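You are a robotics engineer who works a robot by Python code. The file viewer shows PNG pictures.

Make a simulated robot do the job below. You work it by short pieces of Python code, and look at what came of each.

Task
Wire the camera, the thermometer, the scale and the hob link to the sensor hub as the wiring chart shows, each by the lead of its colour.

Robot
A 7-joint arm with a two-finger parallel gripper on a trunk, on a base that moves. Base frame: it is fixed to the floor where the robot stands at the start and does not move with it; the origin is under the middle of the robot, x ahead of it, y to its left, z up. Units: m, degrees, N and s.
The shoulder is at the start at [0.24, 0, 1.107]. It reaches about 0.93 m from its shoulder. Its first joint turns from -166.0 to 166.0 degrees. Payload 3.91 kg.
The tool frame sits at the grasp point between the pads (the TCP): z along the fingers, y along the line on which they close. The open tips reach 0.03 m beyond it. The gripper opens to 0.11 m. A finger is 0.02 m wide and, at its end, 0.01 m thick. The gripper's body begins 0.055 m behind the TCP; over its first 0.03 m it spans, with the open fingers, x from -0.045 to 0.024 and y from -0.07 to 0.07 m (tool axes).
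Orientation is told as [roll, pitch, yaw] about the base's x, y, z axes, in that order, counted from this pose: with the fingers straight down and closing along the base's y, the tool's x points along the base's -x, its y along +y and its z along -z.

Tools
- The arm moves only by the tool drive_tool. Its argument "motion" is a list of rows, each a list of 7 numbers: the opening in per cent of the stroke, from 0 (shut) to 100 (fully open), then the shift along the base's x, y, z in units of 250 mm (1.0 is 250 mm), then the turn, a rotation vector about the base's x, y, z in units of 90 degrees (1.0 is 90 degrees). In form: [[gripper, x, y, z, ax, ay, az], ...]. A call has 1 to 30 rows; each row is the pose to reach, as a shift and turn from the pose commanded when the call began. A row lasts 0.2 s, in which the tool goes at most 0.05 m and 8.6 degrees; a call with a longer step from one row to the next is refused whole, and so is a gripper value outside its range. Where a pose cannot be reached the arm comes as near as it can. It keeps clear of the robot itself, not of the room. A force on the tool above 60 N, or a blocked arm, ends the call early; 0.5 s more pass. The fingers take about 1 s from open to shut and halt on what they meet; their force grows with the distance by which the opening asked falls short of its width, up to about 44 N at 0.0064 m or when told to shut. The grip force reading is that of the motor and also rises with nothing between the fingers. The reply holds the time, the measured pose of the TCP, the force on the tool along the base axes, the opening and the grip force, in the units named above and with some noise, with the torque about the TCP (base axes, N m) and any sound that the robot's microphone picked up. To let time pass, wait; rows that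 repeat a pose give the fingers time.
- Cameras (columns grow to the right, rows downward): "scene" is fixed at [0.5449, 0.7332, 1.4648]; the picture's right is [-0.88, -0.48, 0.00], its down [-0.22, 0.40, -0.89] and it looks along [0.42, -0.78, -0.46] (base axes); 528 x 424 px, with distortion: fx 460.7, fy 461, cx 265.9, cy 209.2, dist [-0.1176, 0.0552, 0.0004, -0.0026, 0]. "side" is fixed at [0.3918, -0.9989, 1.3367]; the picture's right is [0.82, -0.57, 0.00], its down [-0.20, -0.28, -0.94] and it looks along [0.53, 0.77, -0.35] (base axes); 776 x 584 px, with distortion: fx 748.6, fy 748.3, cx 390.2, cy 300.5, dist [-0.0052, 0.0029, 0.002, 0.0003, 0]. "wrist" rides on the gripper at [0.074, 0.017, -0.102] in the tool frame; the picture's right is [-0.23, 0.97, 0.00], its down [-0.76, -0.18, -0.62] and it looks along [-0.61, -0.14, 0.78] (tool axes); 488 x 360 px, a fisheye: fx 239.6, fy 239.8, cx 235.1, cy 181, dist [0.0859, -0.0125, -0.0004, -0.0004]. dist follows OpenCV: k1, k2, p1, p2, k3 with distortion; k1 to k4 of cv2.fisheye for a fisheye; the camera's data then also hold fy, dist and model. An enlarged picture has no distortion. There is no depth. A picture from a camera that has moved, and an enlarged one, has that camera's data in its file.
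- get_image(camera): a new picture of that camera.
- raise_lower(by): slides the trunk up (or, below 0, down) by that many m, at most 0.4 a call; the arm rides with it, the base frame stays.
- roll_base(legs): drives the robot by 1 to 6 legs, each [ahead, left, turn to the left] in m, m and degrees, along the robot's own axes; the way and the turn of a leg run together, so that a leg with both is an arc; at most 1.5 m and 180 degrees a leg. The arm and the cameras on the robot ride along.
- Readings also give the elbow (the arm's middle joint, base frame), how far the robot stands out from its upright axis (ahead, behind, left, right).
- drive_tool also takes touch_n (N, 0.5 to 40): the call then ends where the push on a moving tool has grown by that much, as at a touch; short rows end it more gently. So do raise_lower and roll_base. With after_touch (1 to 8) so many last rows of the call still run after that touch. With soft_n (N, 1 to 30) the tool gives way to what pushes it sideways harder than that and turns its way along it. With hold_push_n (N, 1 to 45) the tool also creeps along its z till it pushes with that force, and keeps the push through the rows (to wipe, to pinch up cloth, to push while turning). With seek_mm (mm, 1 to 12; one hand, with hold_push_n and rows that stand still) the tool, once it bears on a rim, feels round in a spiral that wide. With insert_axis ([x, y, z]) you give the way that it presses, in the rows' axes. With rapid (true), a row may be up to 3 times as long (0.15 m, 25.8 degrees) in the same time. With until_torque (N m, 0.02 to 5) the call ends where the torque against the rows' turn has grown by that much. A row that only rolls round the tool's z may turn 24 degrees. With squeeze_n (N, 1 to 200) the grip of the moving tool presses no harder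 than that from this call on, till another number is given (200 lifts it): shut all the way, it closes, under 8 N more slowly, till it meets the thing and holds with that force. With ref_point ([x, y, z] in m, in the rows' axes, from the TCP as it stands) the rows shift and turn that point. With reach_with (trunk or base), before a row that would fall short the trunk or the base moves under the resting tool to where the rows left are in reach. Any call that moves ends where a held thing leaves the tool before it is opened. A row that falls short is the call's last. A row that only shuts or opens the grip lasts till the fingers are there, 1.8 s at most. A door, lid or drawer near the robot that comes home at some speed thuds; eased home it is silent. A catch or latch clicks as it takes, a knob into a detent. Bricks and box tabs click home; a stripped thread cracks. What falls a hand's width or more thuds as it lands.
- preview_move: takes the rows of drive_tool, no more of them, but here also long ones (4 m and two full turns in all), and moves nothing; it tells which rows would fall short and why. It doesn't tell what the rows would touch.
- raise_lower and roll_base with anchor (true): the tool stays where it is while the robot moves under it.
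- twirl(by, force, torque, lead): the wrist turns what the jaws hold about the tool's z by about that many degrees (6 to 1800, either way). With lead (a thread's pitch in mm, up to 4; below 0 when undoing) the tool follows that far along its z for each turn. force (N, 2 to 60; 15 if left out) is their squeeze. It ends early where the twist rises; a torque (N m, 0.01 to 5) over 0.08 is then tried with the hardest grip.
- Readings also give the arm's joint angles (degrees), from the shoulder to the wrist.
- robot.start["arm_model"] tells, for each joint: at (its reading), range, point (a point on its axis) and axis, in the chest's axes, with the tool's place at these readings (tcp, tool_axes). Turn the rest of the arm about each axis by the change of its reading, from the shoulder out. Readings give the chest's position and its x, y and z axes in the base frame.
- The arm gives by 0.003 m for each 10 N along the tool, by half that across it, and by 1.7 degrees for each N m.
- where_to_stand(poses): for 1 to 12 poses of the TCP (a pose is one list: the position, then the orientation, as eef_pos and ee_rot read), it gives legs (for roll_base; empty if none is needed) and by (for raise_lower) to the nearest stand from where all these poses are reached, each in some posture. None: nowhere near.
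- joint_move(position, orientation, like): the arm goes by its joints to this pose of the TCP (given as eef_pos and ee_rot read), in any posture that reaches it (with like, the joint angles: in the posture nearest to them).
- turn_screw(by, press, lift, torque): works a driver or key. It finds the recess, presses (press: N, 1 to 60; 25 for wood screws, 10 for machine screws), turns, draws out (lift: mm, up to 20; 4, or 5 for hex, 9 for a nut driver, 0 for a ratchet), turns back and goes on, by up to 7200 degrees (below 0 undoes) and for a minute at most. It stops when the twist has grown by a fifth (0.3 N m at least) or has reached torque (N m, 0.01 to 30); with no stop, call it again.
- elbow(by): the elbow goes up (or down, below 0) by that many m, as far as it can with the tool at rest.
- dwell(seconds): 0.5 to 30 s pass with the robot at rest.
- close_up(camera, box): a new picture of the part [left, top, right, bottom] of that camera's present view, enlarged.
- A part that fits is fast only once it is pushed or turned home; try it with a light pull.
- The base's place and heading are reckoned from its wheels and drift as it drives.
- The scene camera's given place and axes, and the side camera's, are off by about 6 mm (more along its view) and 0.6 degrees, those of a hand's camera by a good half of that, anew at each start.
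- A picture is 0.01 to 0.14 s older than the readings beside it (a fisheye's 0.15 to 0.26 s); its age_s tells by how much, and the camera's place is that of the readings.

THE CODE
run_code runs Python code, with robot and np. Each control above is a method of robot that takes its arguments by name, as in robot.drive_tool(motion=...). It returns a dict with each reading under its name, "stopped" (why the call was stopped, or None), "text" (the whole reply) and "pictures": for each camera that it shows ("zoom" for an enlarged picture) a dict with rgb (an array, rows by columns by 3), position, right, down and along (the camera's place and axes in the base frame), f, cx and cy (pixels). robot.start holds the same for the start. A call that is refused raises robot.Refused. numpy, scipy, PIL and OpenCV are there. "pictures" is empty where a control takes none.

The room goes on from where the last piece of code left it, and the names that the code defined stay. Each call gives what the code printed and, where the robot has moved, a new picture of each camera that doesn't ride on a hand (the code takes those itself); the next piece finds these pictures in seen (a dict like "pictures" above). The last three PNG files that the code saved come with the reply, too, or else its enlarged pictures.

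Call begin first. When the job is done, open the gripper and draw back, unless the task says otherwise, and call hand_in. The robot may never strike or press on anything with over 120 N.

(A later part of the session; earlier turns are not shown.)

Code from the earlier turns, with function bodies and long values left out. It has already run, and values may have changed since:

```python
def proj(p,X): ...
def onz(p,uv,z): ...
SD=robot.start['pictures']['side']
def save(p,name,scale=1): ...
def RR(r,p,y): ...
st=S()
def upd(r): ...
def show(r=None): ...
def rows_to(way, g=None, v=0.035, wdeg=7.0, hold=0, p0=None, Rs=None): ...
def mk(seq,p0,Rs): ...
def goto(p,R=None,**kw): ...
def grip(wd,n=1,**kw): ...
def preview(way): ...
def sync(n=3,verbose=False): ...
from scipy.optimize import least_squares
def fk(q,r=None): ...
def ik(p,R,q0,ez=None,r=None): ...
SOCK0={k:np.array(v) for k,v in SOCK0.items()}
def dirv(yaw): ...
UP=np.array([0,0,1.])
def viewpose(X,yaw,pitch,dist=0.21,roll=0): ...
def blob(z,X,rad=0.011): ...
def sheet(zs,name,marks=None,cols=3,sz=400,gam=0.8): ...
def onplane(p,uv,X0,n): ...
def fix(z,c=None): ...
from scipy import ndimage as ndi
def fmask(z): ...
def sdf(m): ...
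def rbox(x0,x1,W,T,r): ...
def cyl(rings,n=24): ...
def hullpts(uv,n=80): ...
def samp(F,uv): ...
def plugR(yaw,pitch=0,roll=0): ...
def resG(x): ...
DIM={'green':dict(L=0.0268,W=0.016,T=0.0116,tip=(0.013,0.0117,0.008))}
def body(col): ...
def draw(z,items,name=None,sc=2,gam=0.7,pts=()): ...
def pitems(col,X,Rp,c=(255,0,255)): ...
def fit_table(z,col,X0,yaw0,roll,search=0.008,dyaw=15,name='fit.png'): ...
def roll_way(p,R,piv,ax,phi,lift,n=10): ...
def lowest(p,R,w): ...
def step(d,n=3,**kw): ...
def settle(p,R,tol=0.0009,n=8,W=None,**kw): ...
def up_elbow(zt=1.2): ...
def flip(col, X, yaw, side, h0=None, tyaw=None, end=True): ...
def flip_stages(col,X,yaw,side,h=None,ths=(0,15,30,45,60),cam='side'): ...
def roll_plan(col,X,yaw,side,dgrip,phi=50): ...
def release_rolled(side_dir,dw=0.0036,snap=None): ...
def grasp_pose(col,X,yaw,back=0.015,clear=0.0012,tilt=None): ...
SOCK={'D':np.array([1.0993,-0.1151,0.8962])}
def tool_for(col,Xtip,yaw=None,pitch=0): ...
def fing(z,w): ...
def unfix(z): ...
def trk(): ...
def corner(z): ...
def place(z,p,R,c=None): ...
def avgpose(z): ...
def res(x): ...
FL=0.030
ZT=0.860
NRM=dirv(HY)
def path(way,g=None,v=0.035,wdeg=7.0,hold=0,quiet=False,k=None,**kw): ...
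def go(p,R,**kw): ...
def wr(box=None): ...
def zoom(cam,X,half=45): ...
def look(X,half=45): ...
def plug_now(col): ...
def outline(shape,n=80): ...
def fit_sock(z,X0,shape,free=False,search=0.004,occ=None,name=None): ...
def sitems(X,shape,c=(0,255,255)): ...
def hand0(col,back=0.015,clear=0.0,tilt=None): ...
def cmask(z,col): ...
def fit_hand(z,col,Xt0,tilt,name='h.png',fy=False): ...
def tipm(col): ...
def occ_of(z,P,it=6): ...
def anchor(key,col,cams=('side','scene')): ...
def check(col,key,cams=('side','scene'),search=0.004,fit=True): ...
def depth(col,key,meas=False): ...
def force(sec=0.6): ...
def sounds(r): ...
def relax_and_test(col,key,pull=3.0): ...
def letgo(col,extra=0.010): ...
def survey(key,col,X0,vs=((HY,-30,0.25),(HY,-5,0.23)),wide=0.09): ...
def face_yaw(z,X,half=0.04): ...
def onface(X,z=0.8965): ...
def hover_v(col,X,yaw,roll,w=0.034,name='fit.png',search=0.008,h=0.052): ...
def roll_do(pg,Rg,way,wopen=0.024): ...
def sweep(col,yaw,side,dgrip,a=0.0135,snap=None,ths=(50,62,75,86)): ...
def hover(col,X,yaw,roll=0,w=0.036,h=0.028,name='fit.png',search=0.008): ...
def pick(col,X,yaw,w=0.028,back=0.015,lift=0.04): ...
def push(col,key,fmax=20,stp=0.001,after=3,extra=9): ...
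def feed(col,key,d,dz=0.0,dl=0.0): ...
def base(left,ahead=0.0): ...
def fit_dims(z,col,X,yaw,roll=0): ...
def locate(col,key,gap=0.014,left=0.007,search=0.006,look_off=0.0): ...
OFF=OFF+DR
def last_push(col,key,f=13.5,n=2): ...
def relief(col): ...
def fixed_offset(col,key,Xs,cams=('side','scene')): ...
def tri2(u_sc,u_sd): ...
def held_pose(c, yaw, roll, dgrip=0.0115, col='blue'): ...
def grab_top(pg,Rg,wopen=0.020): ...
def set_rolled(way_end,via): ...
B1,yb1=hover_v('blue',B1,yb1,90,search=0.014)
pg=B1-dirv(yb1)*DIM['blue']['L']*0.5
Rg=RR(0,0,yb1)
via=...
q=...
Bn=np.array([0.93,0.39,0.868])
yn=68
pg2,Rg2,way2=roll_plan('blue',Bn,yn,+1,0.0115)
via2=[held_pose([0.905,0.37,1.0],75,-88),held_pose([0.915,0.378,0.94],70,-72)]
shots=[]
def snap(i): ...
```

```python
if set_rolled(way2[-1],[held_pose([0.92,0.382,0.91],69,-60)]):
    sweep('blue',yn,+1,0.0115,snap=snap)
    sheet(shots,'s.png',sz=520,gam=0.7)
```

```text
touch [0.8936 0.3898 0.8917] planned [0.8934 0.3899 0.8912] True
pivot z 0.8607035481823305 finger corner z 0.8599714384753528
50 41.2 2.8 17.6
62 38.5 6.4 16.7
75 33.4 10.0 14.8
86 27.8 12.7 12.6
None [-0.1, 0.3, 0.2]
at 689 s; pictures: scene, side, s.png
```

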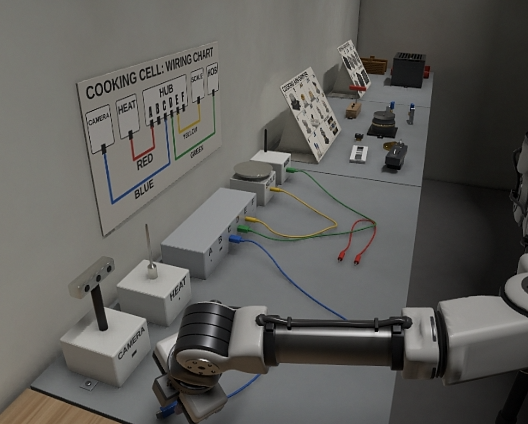

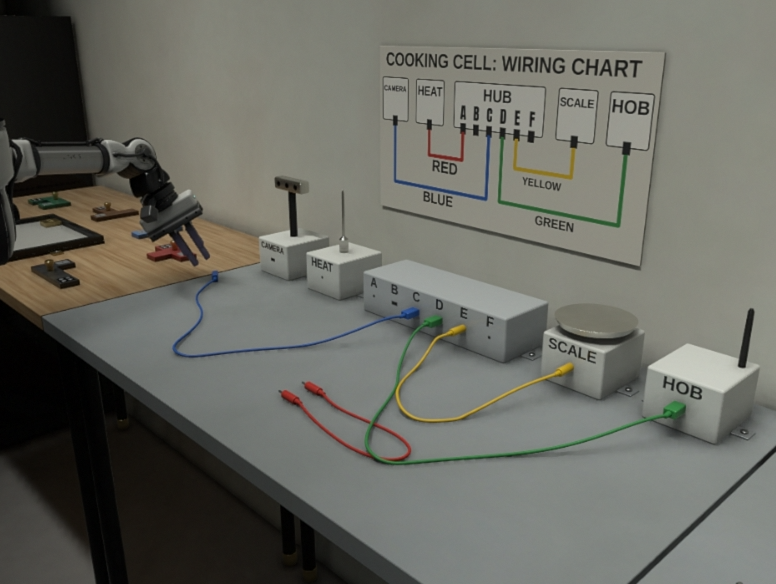

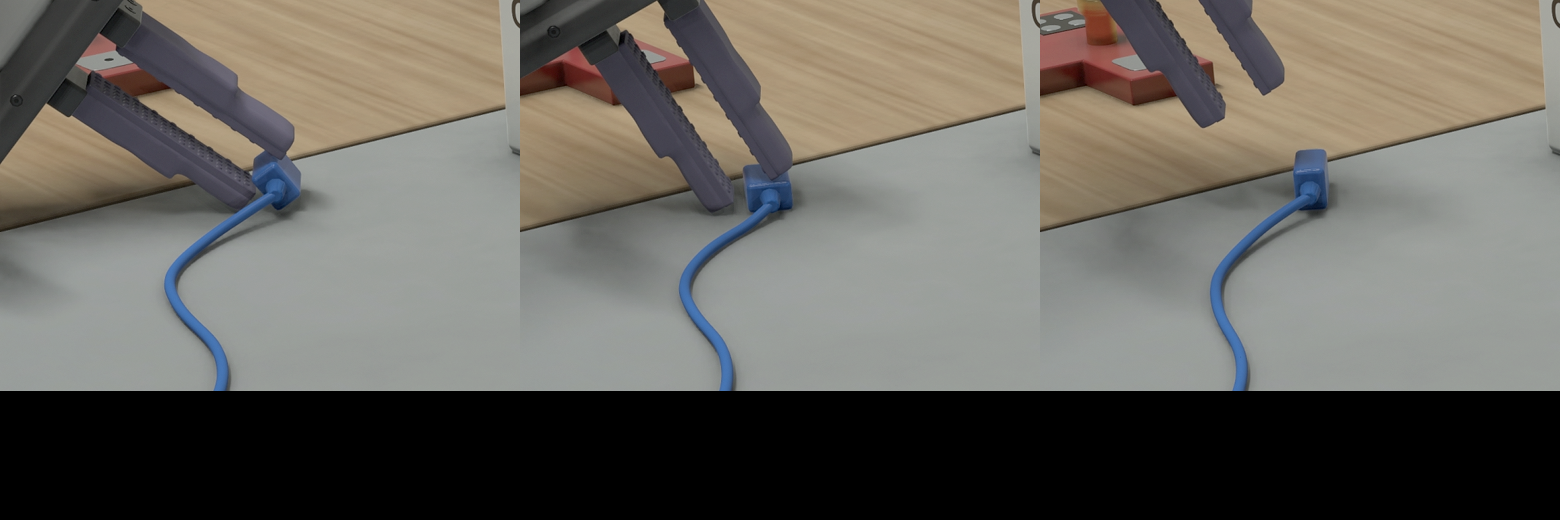

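```python
B1=Bn.copy(); yb1=yn-5
path([(st.cp+UP*0.015,st.cR),(B1-dirv(yb1)*0.022+UP*0.09,RR(0,0,yb1))],quiet=True,g=0.034/0.11*100)
up_elbow(1.17)
B1,yb1=hover_v('blue',B1,yb1,90,search=0.014)
print([(onz(SD,u,0.8575)[:2]+OFF[:2]).round(3) for u in [(205,285),(197,298),(202,315),(190,333),(175,346),(190,355),(240,350),(300,343)]])
pg=B1-dirv(yb1)*DIM['blue']['L']*0.5; pg[2]=ZT+FL+0.0115; Rg=RR(0,0,yb1)
for Bn,yn in ((np.array([0.90,0.31,0.868]),40),(np.array([0.92,0.29,0.868]),25)):
    pg2,Rg2,way2=roll_plan('blue',Bn,yn,-1,0.0115)
```

```text
blue front [0.9235 0.3982 0.8682] yaw 65.4 median px 0.95
[array([0.89 , 0.361]), array([0.849, 0.298]), array([0.825, 0.208]), array([0.778, 0.141]), array([0.739, 0.103]), array([0.746, 0.056]), array([0.818, 0.03 ]), array([0.909, 0.001])]
[-61.3  94.  103.   81.3 -80.  -97.1 -50.1] 0.0 [0.603 0.244 1.161] {'tip': 0.0077, 'step': 0.0235, 'body': 0.0633} wrist [0.957  0.2204 1.0882]
[ -46.9   95.   115.8   73.3  -74.1 -108.3  -54.4] 0.0 [0.678 0.197 1.16 ] {'tip': 0.0019, 'step': 0.0106, 'body': 0.0169} wrist [1.0118 0.1549 1.0264]
every row is in reach
[-61.6  94.  102.3  86.7 -75.8 -94.3 -41. ] 0.0 [0.602 0.244 1.161] {'tip': 0.0077, 'step': 0.0235, 'body': 0.0633} wrist [0.9518 0.1888 1.089 ]
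[ -49.5   94.8  113.2   84.   -65.2 -106.1  -49.5] 0.0 [0.666 0.207 1.16 ] {'tip': 0.0019, 'step': 0.0106, 'body': 0.0169} wrist [0.9882 0.1112 1.0267]
every row is in reach
at 692 s; pictures: scene, side, fit.png
```

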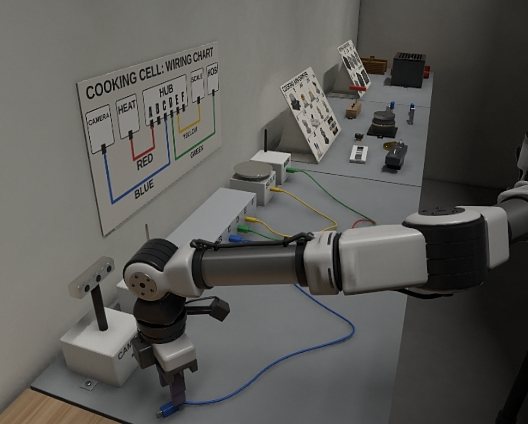

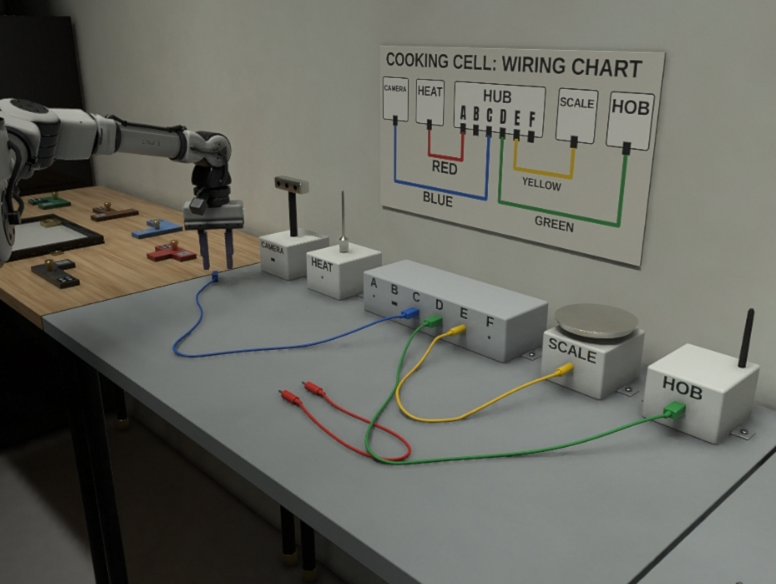

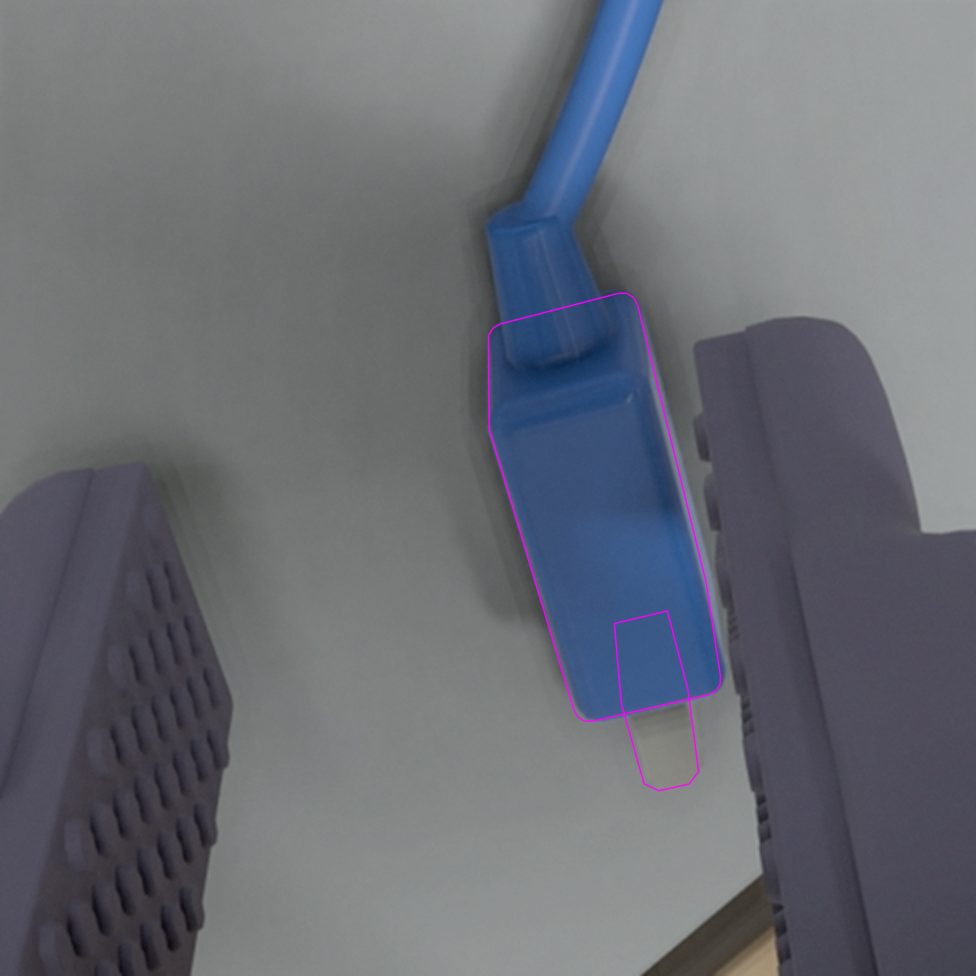

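```python
Bn,yn=np.array([0.875,0.305,0.868]),42
pg2,Rg2,way2=roll_plan('blue',Bn,yn,-1,0.0115)
via=[(pg+UP*0.03,Rg),held_pose([0.885,0.34,0.92],55,10),held_pose([0.868,0.30,0.93],44,48)]
preview([(pg,Rg)]+via+[way2[-1]])
shots=[]
def snap(i):
    upd(robot.dwell(seconds=10 if i==1 else 0.5)); shots.append(zoom('scene',Bn-OFF-dirv(yn)*0.03+dirv(yn-90)*0.01,50))
path([(pg+UP*0.03,Rg)],quiet=True,hold=1)
grab_top(pg,Rg,0.024)
if set_rolled(way2[-1],via):
    show()
    sweep('blue',yn,-1,0.0115,snap=snap)
    sheet(shots,'s.png',sz=520,gam=0.7)
```

```text
[-65.   94.  102.3  86.7 -80.  -98.2 -53.8] 0.0 [0.582 0.253 1.161] {'tip': 0.0077, 'step': 0.0235, 'body': 0.0633} wrist [0.9347 0.218  1.089 ]
[ -50.4   94.9  114.3   78.6  -74.3 -110.4  -58.2] 0.0 [0.661 0.21  1.16 ] {'tip': 0.0019, 'step': 0.0106, 'body': 0.0169} wrist [0.9925 0.1538 1.0269]
every row is in reach
every row is in reach
held 0.0109 16.0
touch [0.8876 0.2706 0.8918] planned [0.8875 0.2706 0.8912] True
t 703.3 pos [0.8877, 0.2689, 0.8918] rot [49.9, -0.4, 42.0] F [0.2, 0.1, 0.8] M [0.01, -0.05, -0.03] w 0.0109 gf 16.5 
   q [-45.0, 103.2, 127.6, 78.5, -86.9, -100.4, -60.3] elb [0.6775, 0.1892, 1.2034] stop stopped in row 5: the force on the tool changed by as much as was asked; the commanded pose now lies on the row's line, as far along as the tool got
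   >> joints allow a turn about the tool's z of: [230.0, -110.0]
   >> stopped in row 5: the force on the tool changed by as much as was asked; the commanded pose now lies on the row's line, as far along as the tool got
pivot z 0.8608271029536049 finger corner z 0.8601031798746636
50 42.0 2.8 17.6
62 39.2 6.4 16.7
75 33.9 10.0 14.8
86 28.2 12.7 12.6
None [0.6, -0.6, 0.4]
at 720 s; pictures: scene, side, s.png
```

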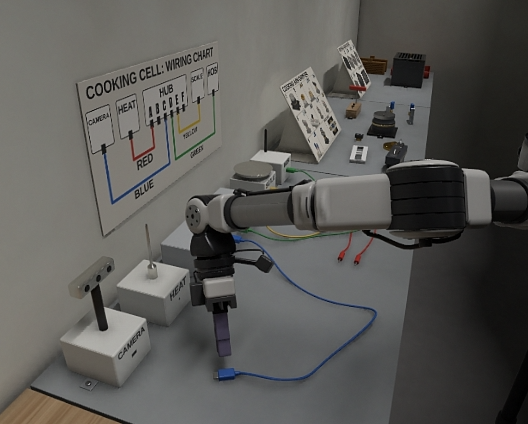

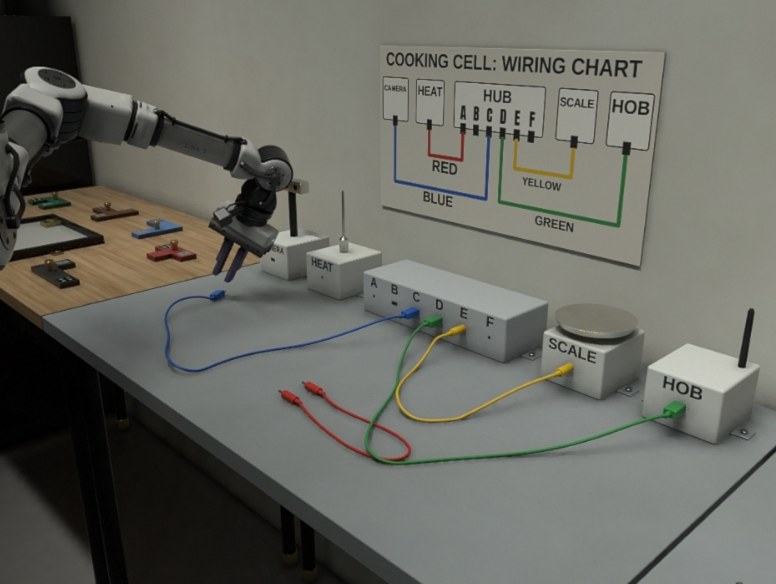

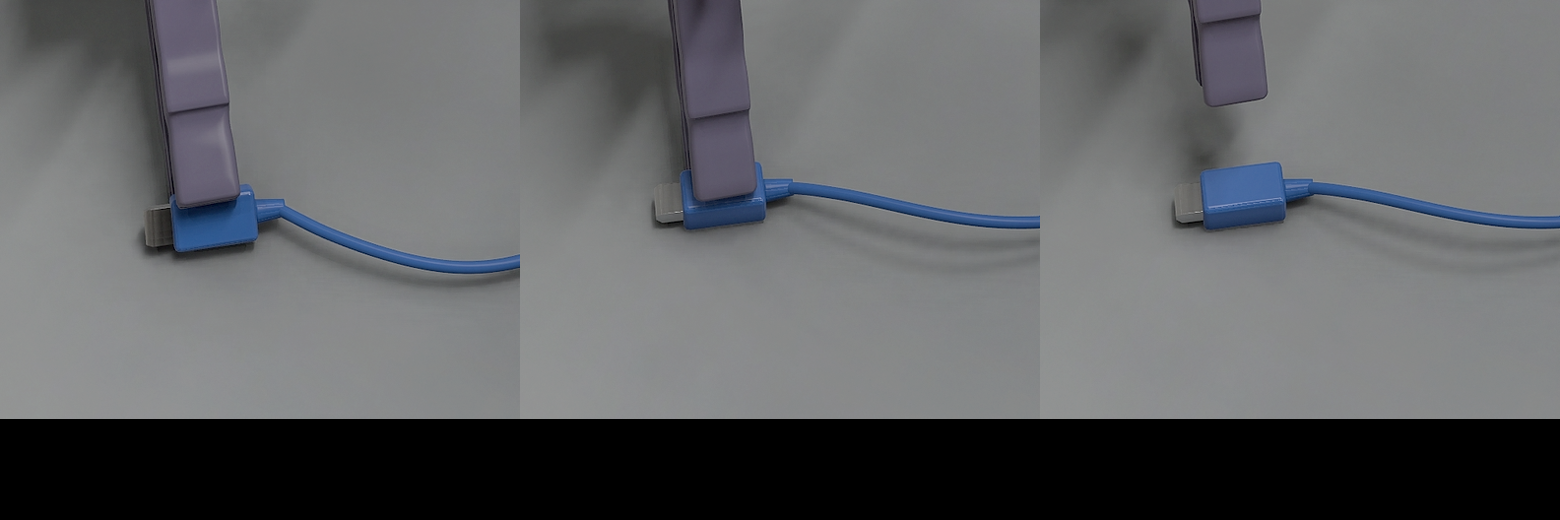

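```python
B1=Bn+dirv(yn-90)*0.014; B1[2]=0.866; yb1=yn
p,R=grasp_pose('blue',B1,yb1); path([(st.cp+UP*0.015,st.cR),(p+UP*0.06,R)],quiet=True,g=0.036/0.11*100)
B1,yb1=hover('blue',B1,yb1,search=0.01)
zs=zoom('side',B1-OFF-dirv(yb1)*0.02,35); save(zs,'zs.png')
```

```text
blue front [0.8906 0.2896 0.8659] yaw 38.7 median px 0.74
at 723 s; pictures: scene, side, fit.png, zs.png
```

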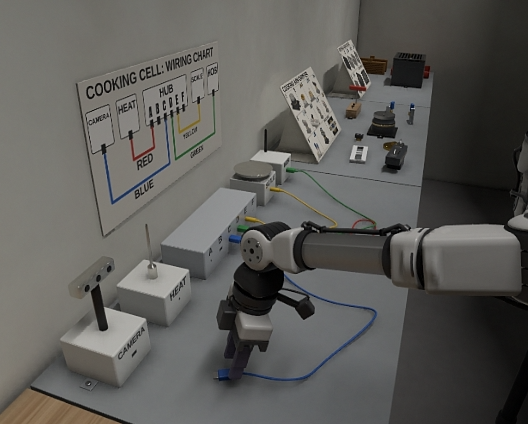

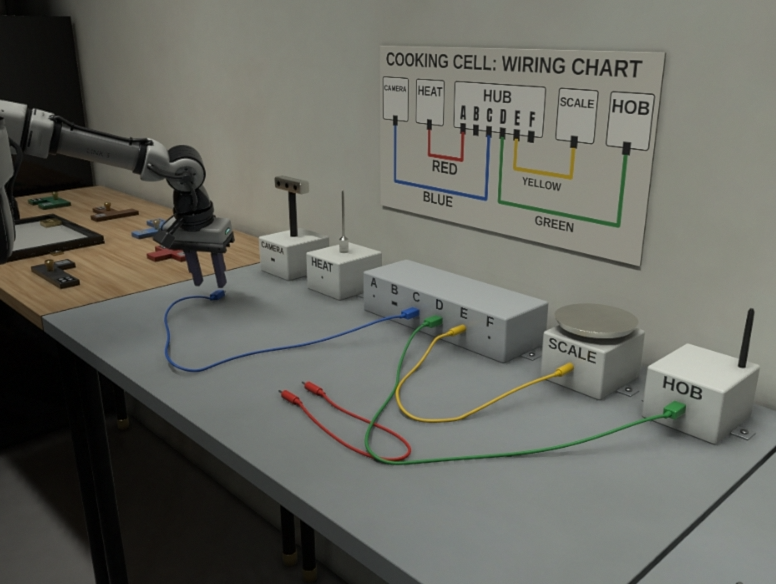

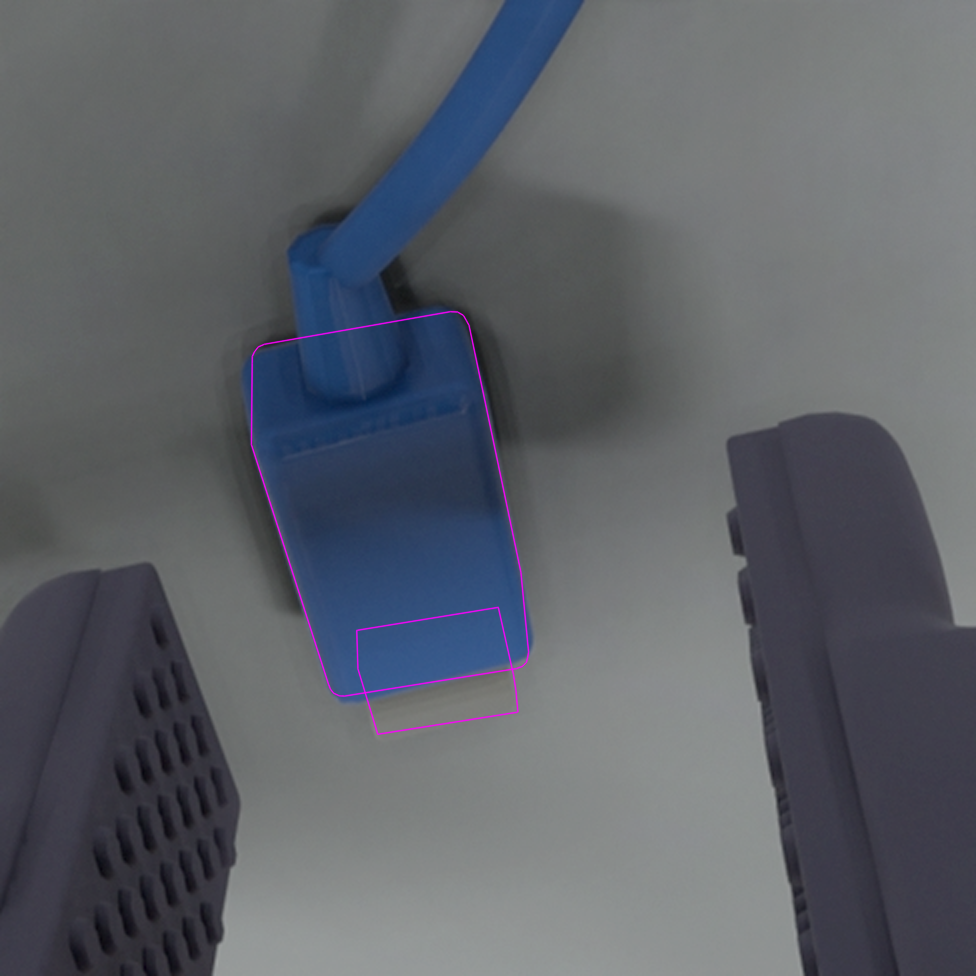

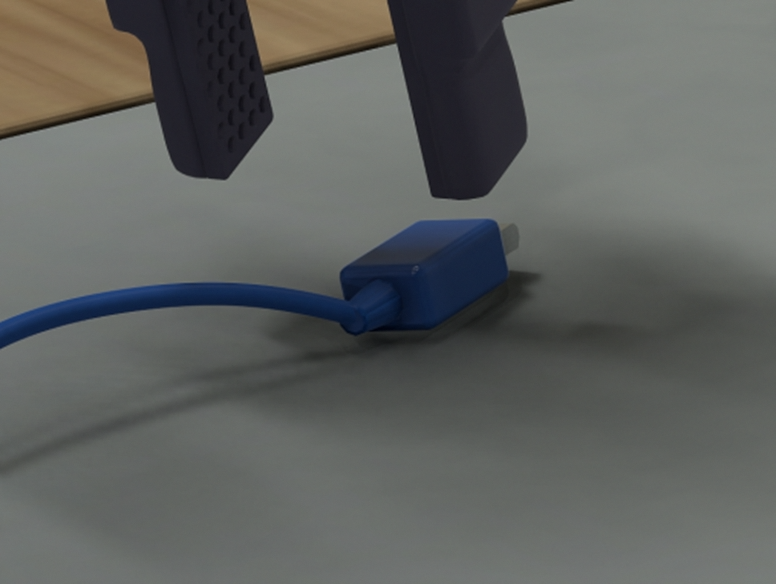

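```python
def fit_roll(z,col,X,yaw,zs=None):
    d=DIM[col]; F=sdf(cmask(z,col)); B=body(col); fm=ndi.binary_dilation(fmask(z),iterations=3).astype(float)
    if zs is not None: F2=sdf(cmask(zs,col))
    def mod(x):
        r=x[3]*1000; h=d['T']/2*abs(np.cos(np.radians(r)))+d['W']/2*abs(np.sin(np.radians(r)))
        return np.array([x[0],x[1],ZT+h]),plugR(x[2]*1000,0,r)
    def f(x):
        X,Rp=mod(x); u,_=hullpts(proj(z,B@Rp.T+X),120); o=[samp(F,u)]
        if zs is not None: u,_=hullpts(proj(zs,B@Rp.T+X-OFF)+x[4:6]*1000,120); o.append(samp(F2,u))
        return np.concatenate(o)
    out=[]
    for r0 in(-25,-12,0,12):
        x=np.r_[X[:2],yaw/1000,r0/1000,0,0]
        if zs is not None:
            m=ndi.binary_erosion(cmask(zs,col),iterations=18); yy,xx=np.nonzero(m); x[4:]=(np.array([xx.mean(),yy.mean()])-proj(zs,X-dirv(yaw)*0.014-OFF))/1000
        for fs in(4,1): s=least_squares(f,x,x_scale=0.001,loss='cauchy',f_scale=fs); x=s.x
        out.append((s.cost,x)); print(round(s.cost,1),x[:2],x[2:4]*1000)
    x=min(out,key=lambda t:t[0])[1]; X,Rp=mod(x); draw(z,pitems(col,X,Rp),'fit.png',sc=1.6)
    return X,x[2]*1000,x[3]*1000
z=look(B1-dirv(yb1)*0.012,50); zs=zoom('side',B1-OFF-dirv(yb1)*0.02,35); save(zs,'zs.png')
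B1,yb1,rb1=fit_roll(z,'blue',B1,yb1,zs)
```

```text
112.5 [0.8897 0.2886] [38.5662 -9.4618]
112.5 [0.8897 0.2886] [38.5662 -9.4618]
112.5 [0.8897 0.2886] [38.5662 -9.4618]
112.5 [0.8897 0.2886] [38.5662 -9.4618]
at 723 s; pictures: scene, side, zs.png, fit.png
```

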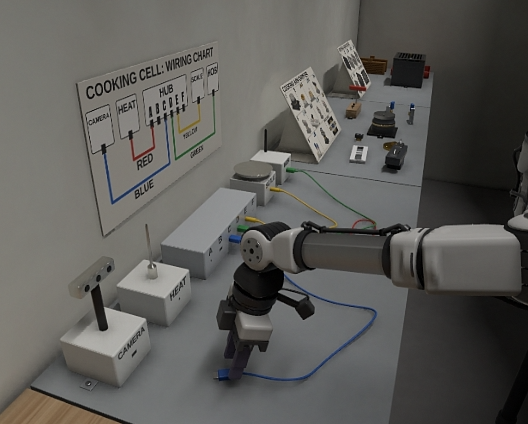

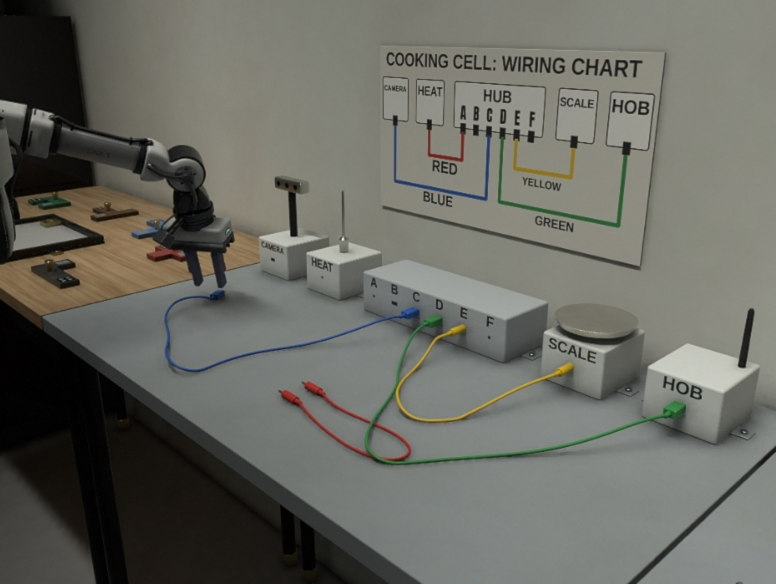

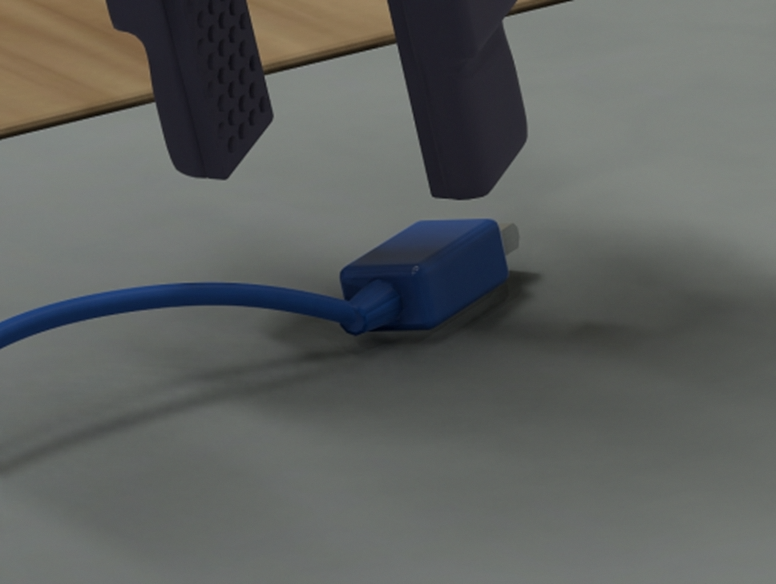

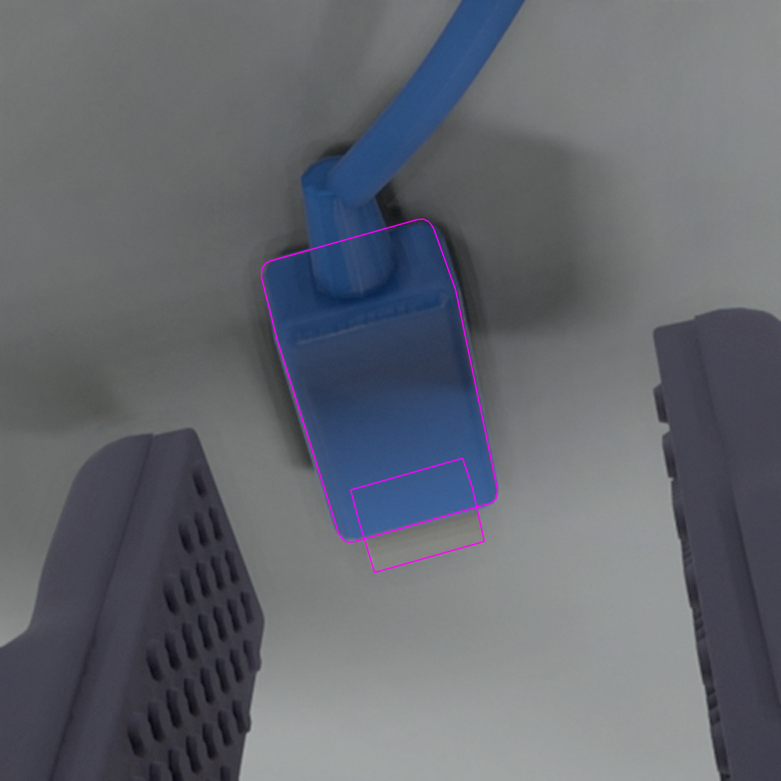

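```python
TILT=-8
Rp=plugR(yb1,0,rb1); Rt=RR(0,TILT,0).T; R=Rp@Rt.T; w=0.023
Xt=hand0('blue',0.0155); p=B1-R@Xt
low=min((p+R@np.array([sx*0.01,sy*(w/2+0.0106),FL]))[2] for sx in(-1,1) for sy in(-1,1)); 
p=p+Rp[:,2]*(ZT-low)/Rp[2,2]; print('raise by',ZT-low)
path([(p+Rp[:,2]*0.016,R)],g=w/0.11*100,hold=4,quiet=True,v=0.012)
r=path([(p-Rp[:,2]*0.004,R)],v=0.0015,touch_n=2,quiet=True,k=0); print(bool(r['stopped']),st.cp,p)
if r['stopped'] and abs(st.cp[2]-p[2])<0.003:
    Xt0=Xt-Rt[:,2]*(ZT-low)
    r=grip(0.0,n=2,squeeze_n=200,quiet=True); print('held',r['width'],r['gripper_force'])
    r=path([(st.cp+UP*0.012,st.cR),(st.cp+UP*0.04,RR(0,TILT,yb1))],v=0.012,hold=1,quiet=True); print(r['stopped'],r['width'])
    st.Xt,st.Rt=Xt0,Rt
    X,Rp,T=plug_now('blue'); z=look(X-Rp[:,0]*0.006)
    st.Xt,st.Rt=fit_hand(z,'blue',Xt0,TILT)
    zs=zoom('scene',X-OFF-Rp[:,0]*0.01,35); draw(zs,[],'zs.png',sc=1.6)
```

```text
raise by 0.0022767931731458857
True [0.8715 0.2798 0.8942] [0.8715 0.2799 0.8943]
held 0.0157 44.2
None 0.0157
in hand [-0.0142  0.      0.0298] shift [-1.4661  0.    ]
at 730 s; pictures: scene, side, h.png, zs.png
```

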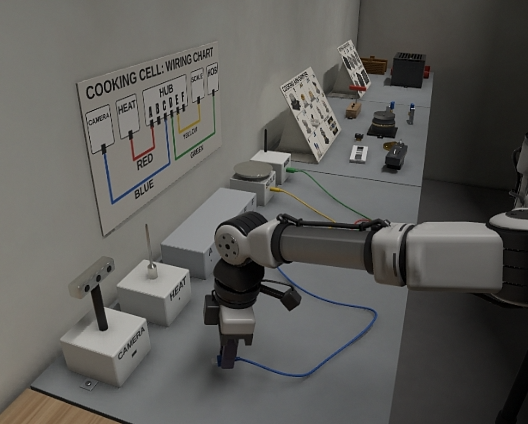

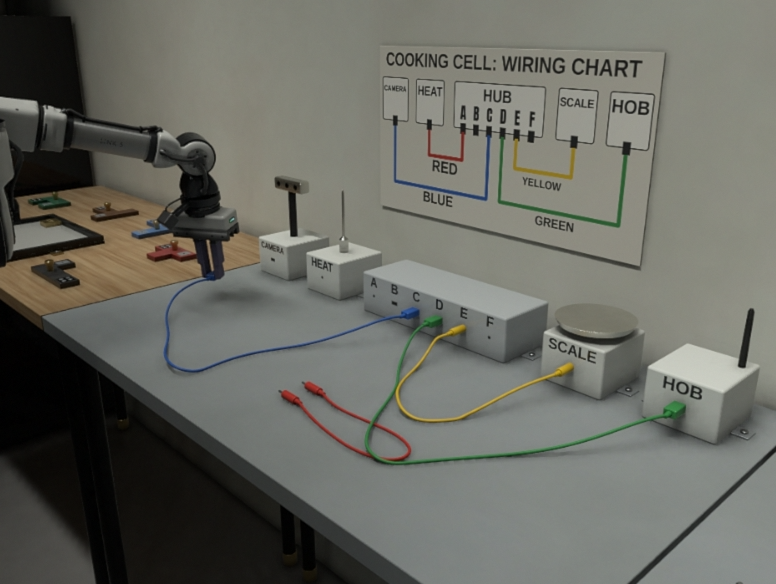

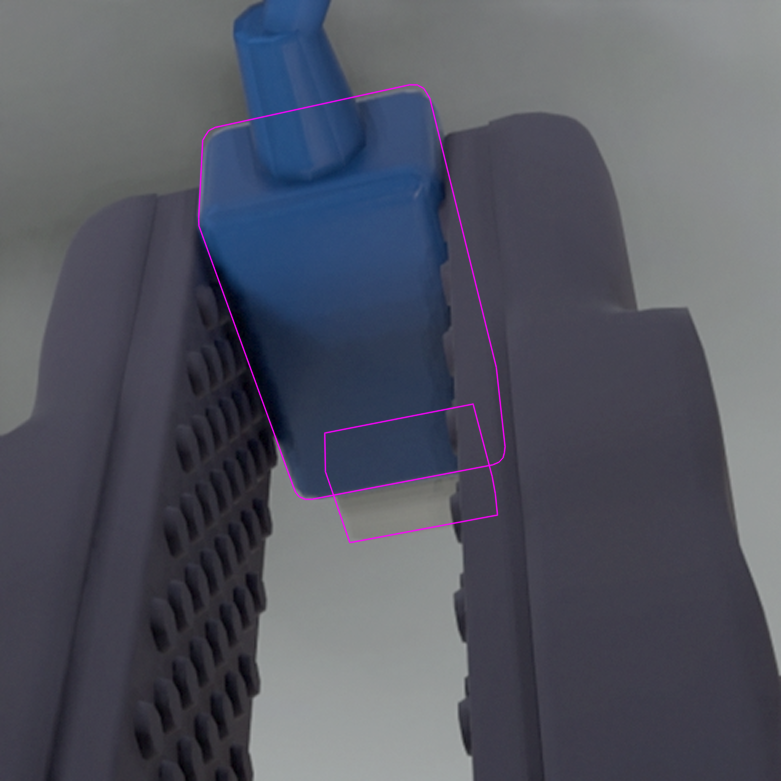

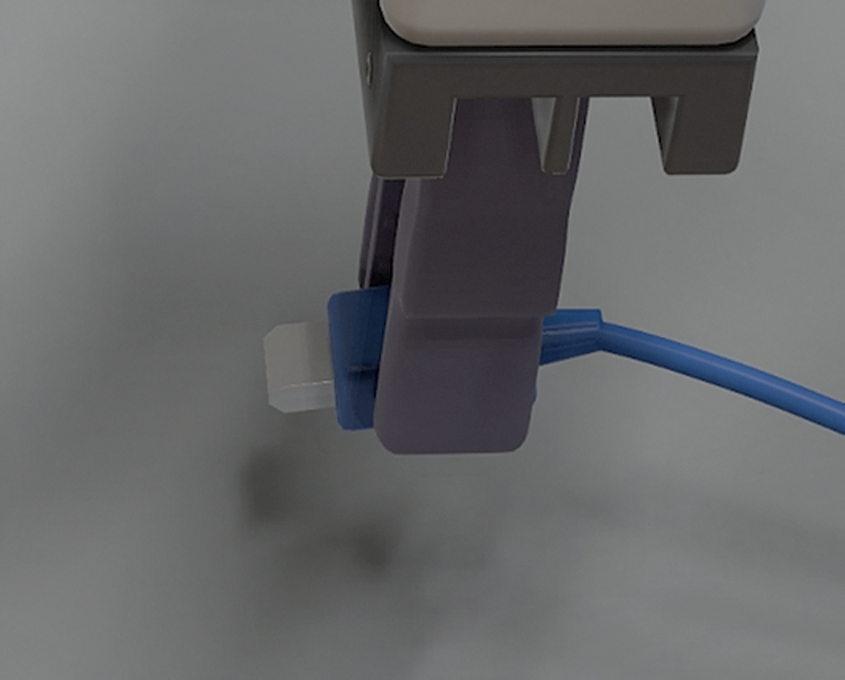

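```python
for k in('cam','heat'): SOCK[k]=onface(SOCK0[k]+OFF)
print(SOCK['cam'],SOCK['heat'])
pC,RC=tool_for('blue',SOCK['cam']-NRM*0.04)
preview([(pC,RC),tool_for('blue',SOCK['cam']+NRM*0.02)])
path([(pC,RC)],v=0.012,wdeg=4,hold=2,quiet=True)
SOCK['cam']=locate('blue','cam',gap=0.02,left=0.007)
SOCK['cam']=locate('blue','cam',gap=0.013,left=0.005,search=0.002)
p,R=tool_for('blue',SOCK['cam']-NRM*0.008); go(p,R,v=0.006,touch_n=3,k=0)
Xs,d=check('blue','cam',search=0.002); show()
```

```text
[1.0245 0.3403 0.8965] [1.0503 0.183  0.8965]
every row is in reach
cam moved by ahead 1.0 left 0.2 mm, score 18
cam moved by ahead -0.5 left 0.4 mm, score 20
socket - tip: ahead 8.0 left 0.16 up 0.04 mm (score 16)
t 737.5 pos [0.9903, 0.3349, 0.9234] rot [0.2, -7.8, 9.1] F [0.4, -0.5, -0.6] M [-0.02, 0.0, -0.02] w 0.0157 gf 43.5 
   q [-59.1, 94.9, 101.1, 60.3, -99.7, -75.0, 0.2] elb [0.615, 0.2396, 1.1654] stop None
   >> mean force: [-0.35, 0.18, 0.01]
at 737 s; pictures: scene, side, loc.png, chk.png, chk2.png
```

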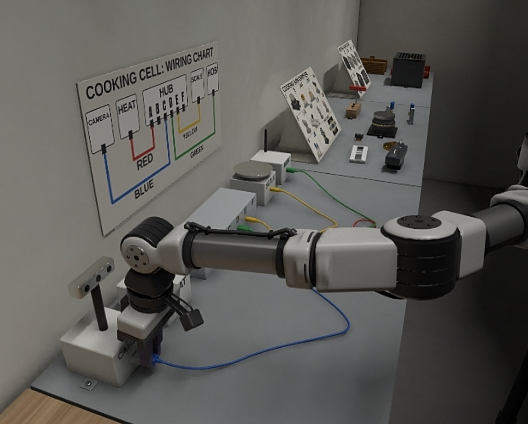

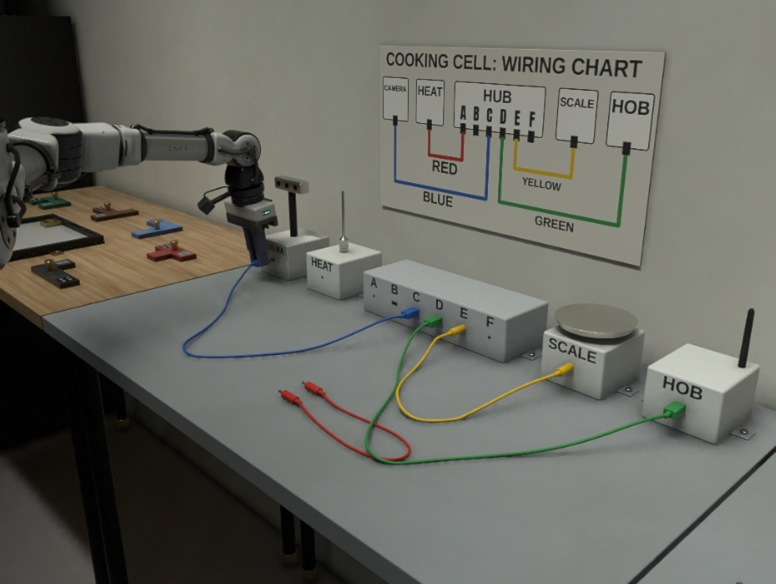

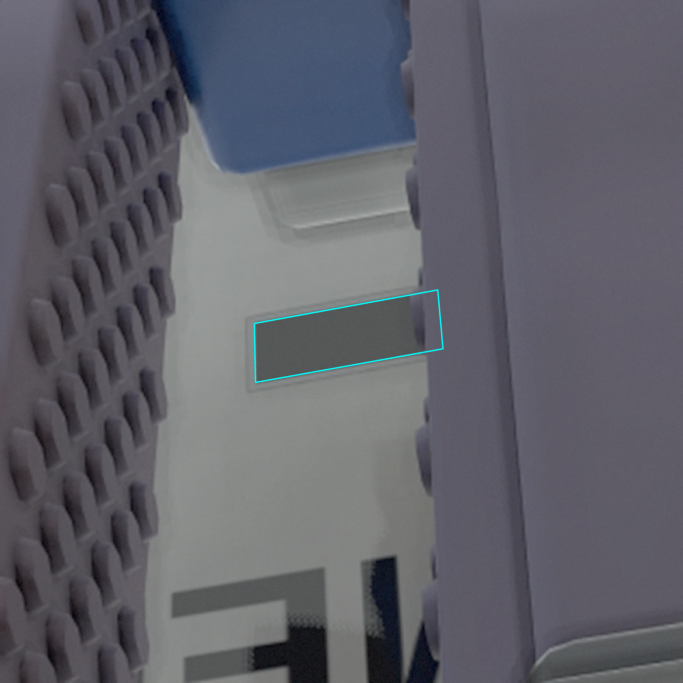

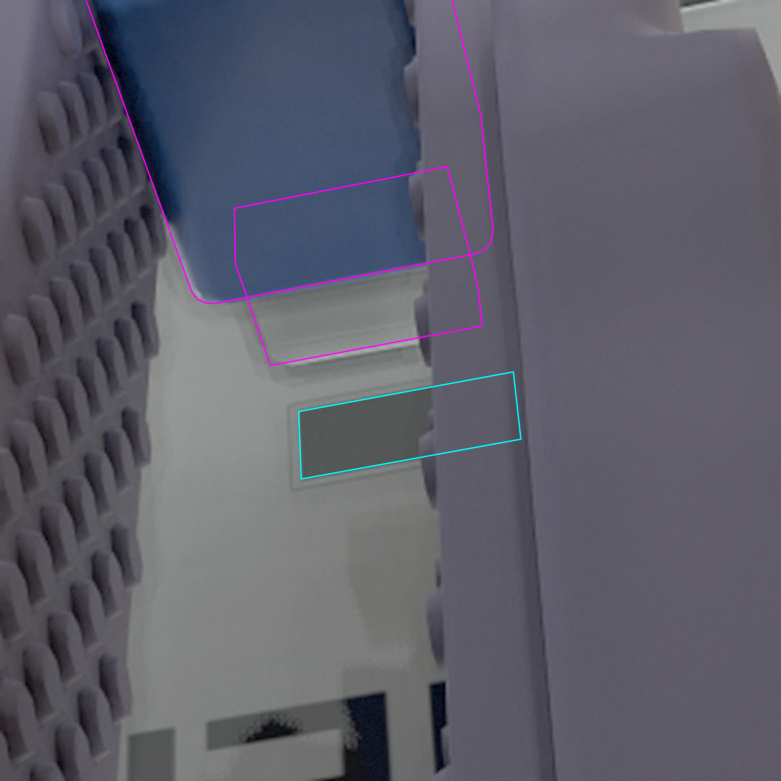

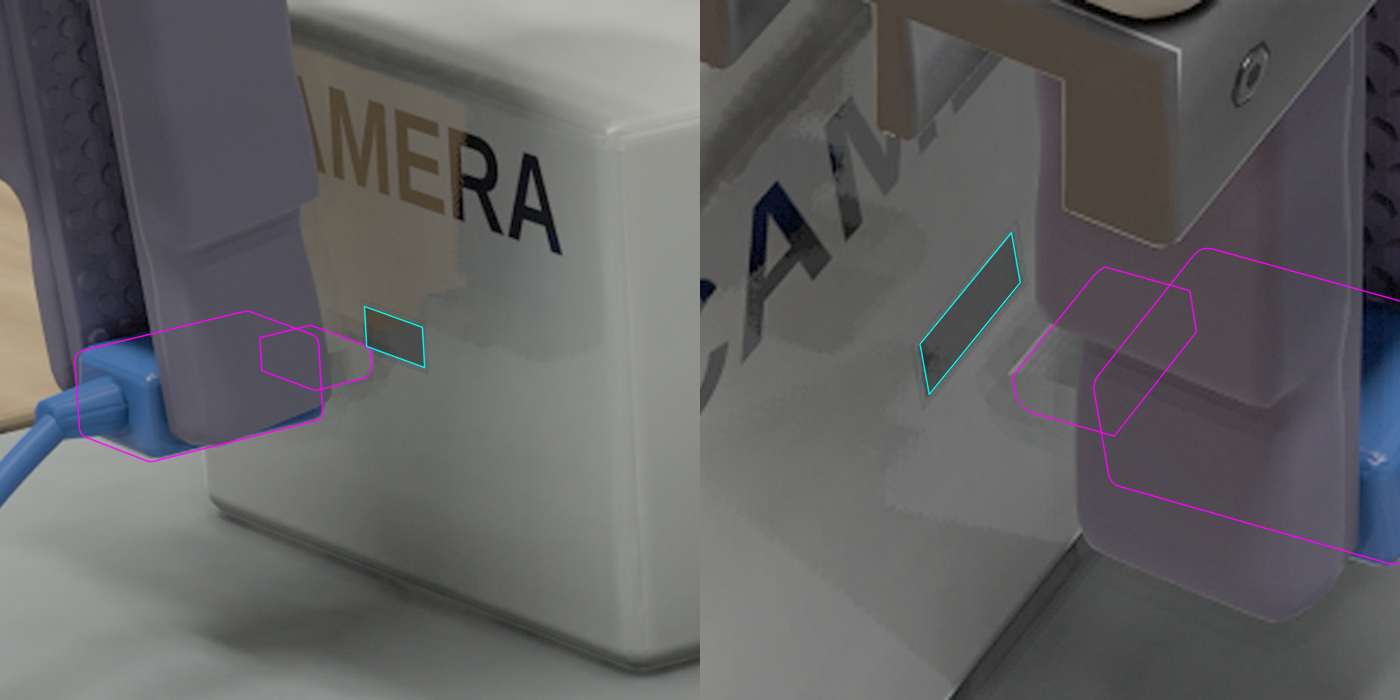

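```python
SOCK['cam']=Xs
dp=feed('blue','cam',d,dz=-0.0002)
if dp>2.8:
    ok=push('blue','cam'); print(ok)
zz=zoom('side',SOCK0['cam']-NRM*0.015,45); save(zz['rgb'],'s.png')
```

```text
fed to 2.8 2.8 [ 1.3 -0.2  0. ] ["stopped in row 10: the force on the tool changed by as much as was asked; the commanded pose now lies on the row's line, as far along as the tool got"]
at 741 s; pictures: scene, side, s.png
```

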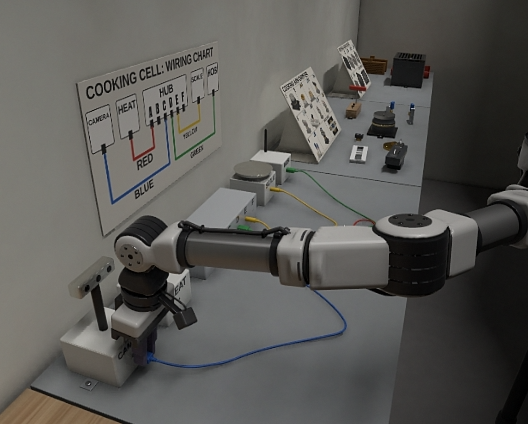

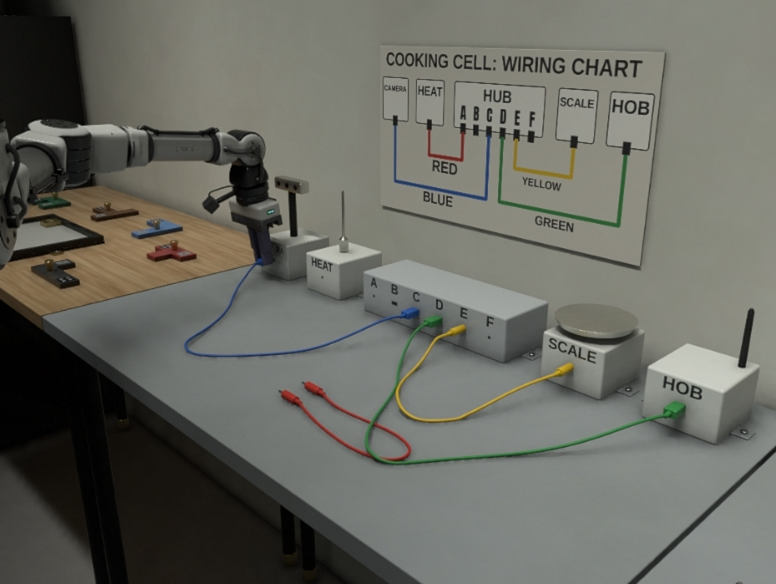

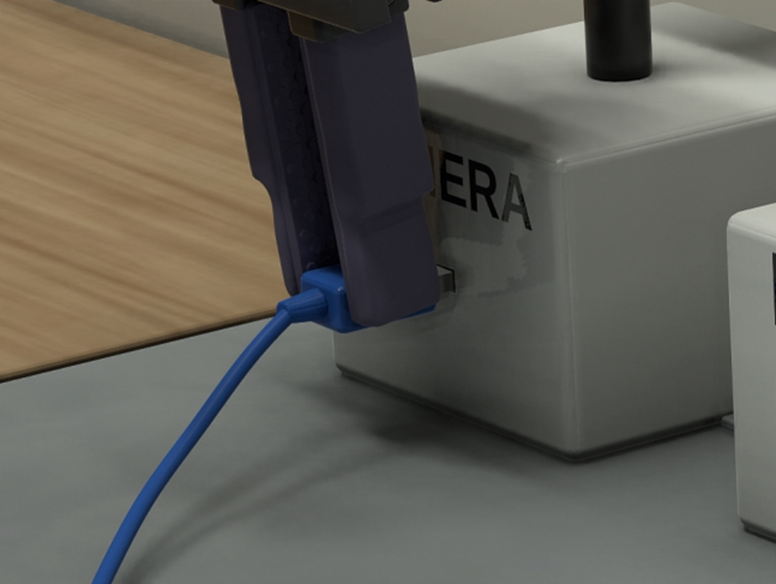

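```python
a=zoom('side',SOCK0['cam']-NRM*0.004,14)['rgb']; b=zoom('scene',SOCK0['cam']-NRM*0.004,14)['rgb']
g=lambda im:(255*(im/255.)**0.6).astype(np.uint8)
save(g(a),'a.png'); save(g(b),'b.png')
z=look(SOCK['cam']-NRM*0.003,24); save(g(z['rgb']),'c.png')
print(force())
```

```text
[ 1.4 -0.2 -0.3]
at 742 s; pictures: scene, side, a.png, b.png, c.png
```

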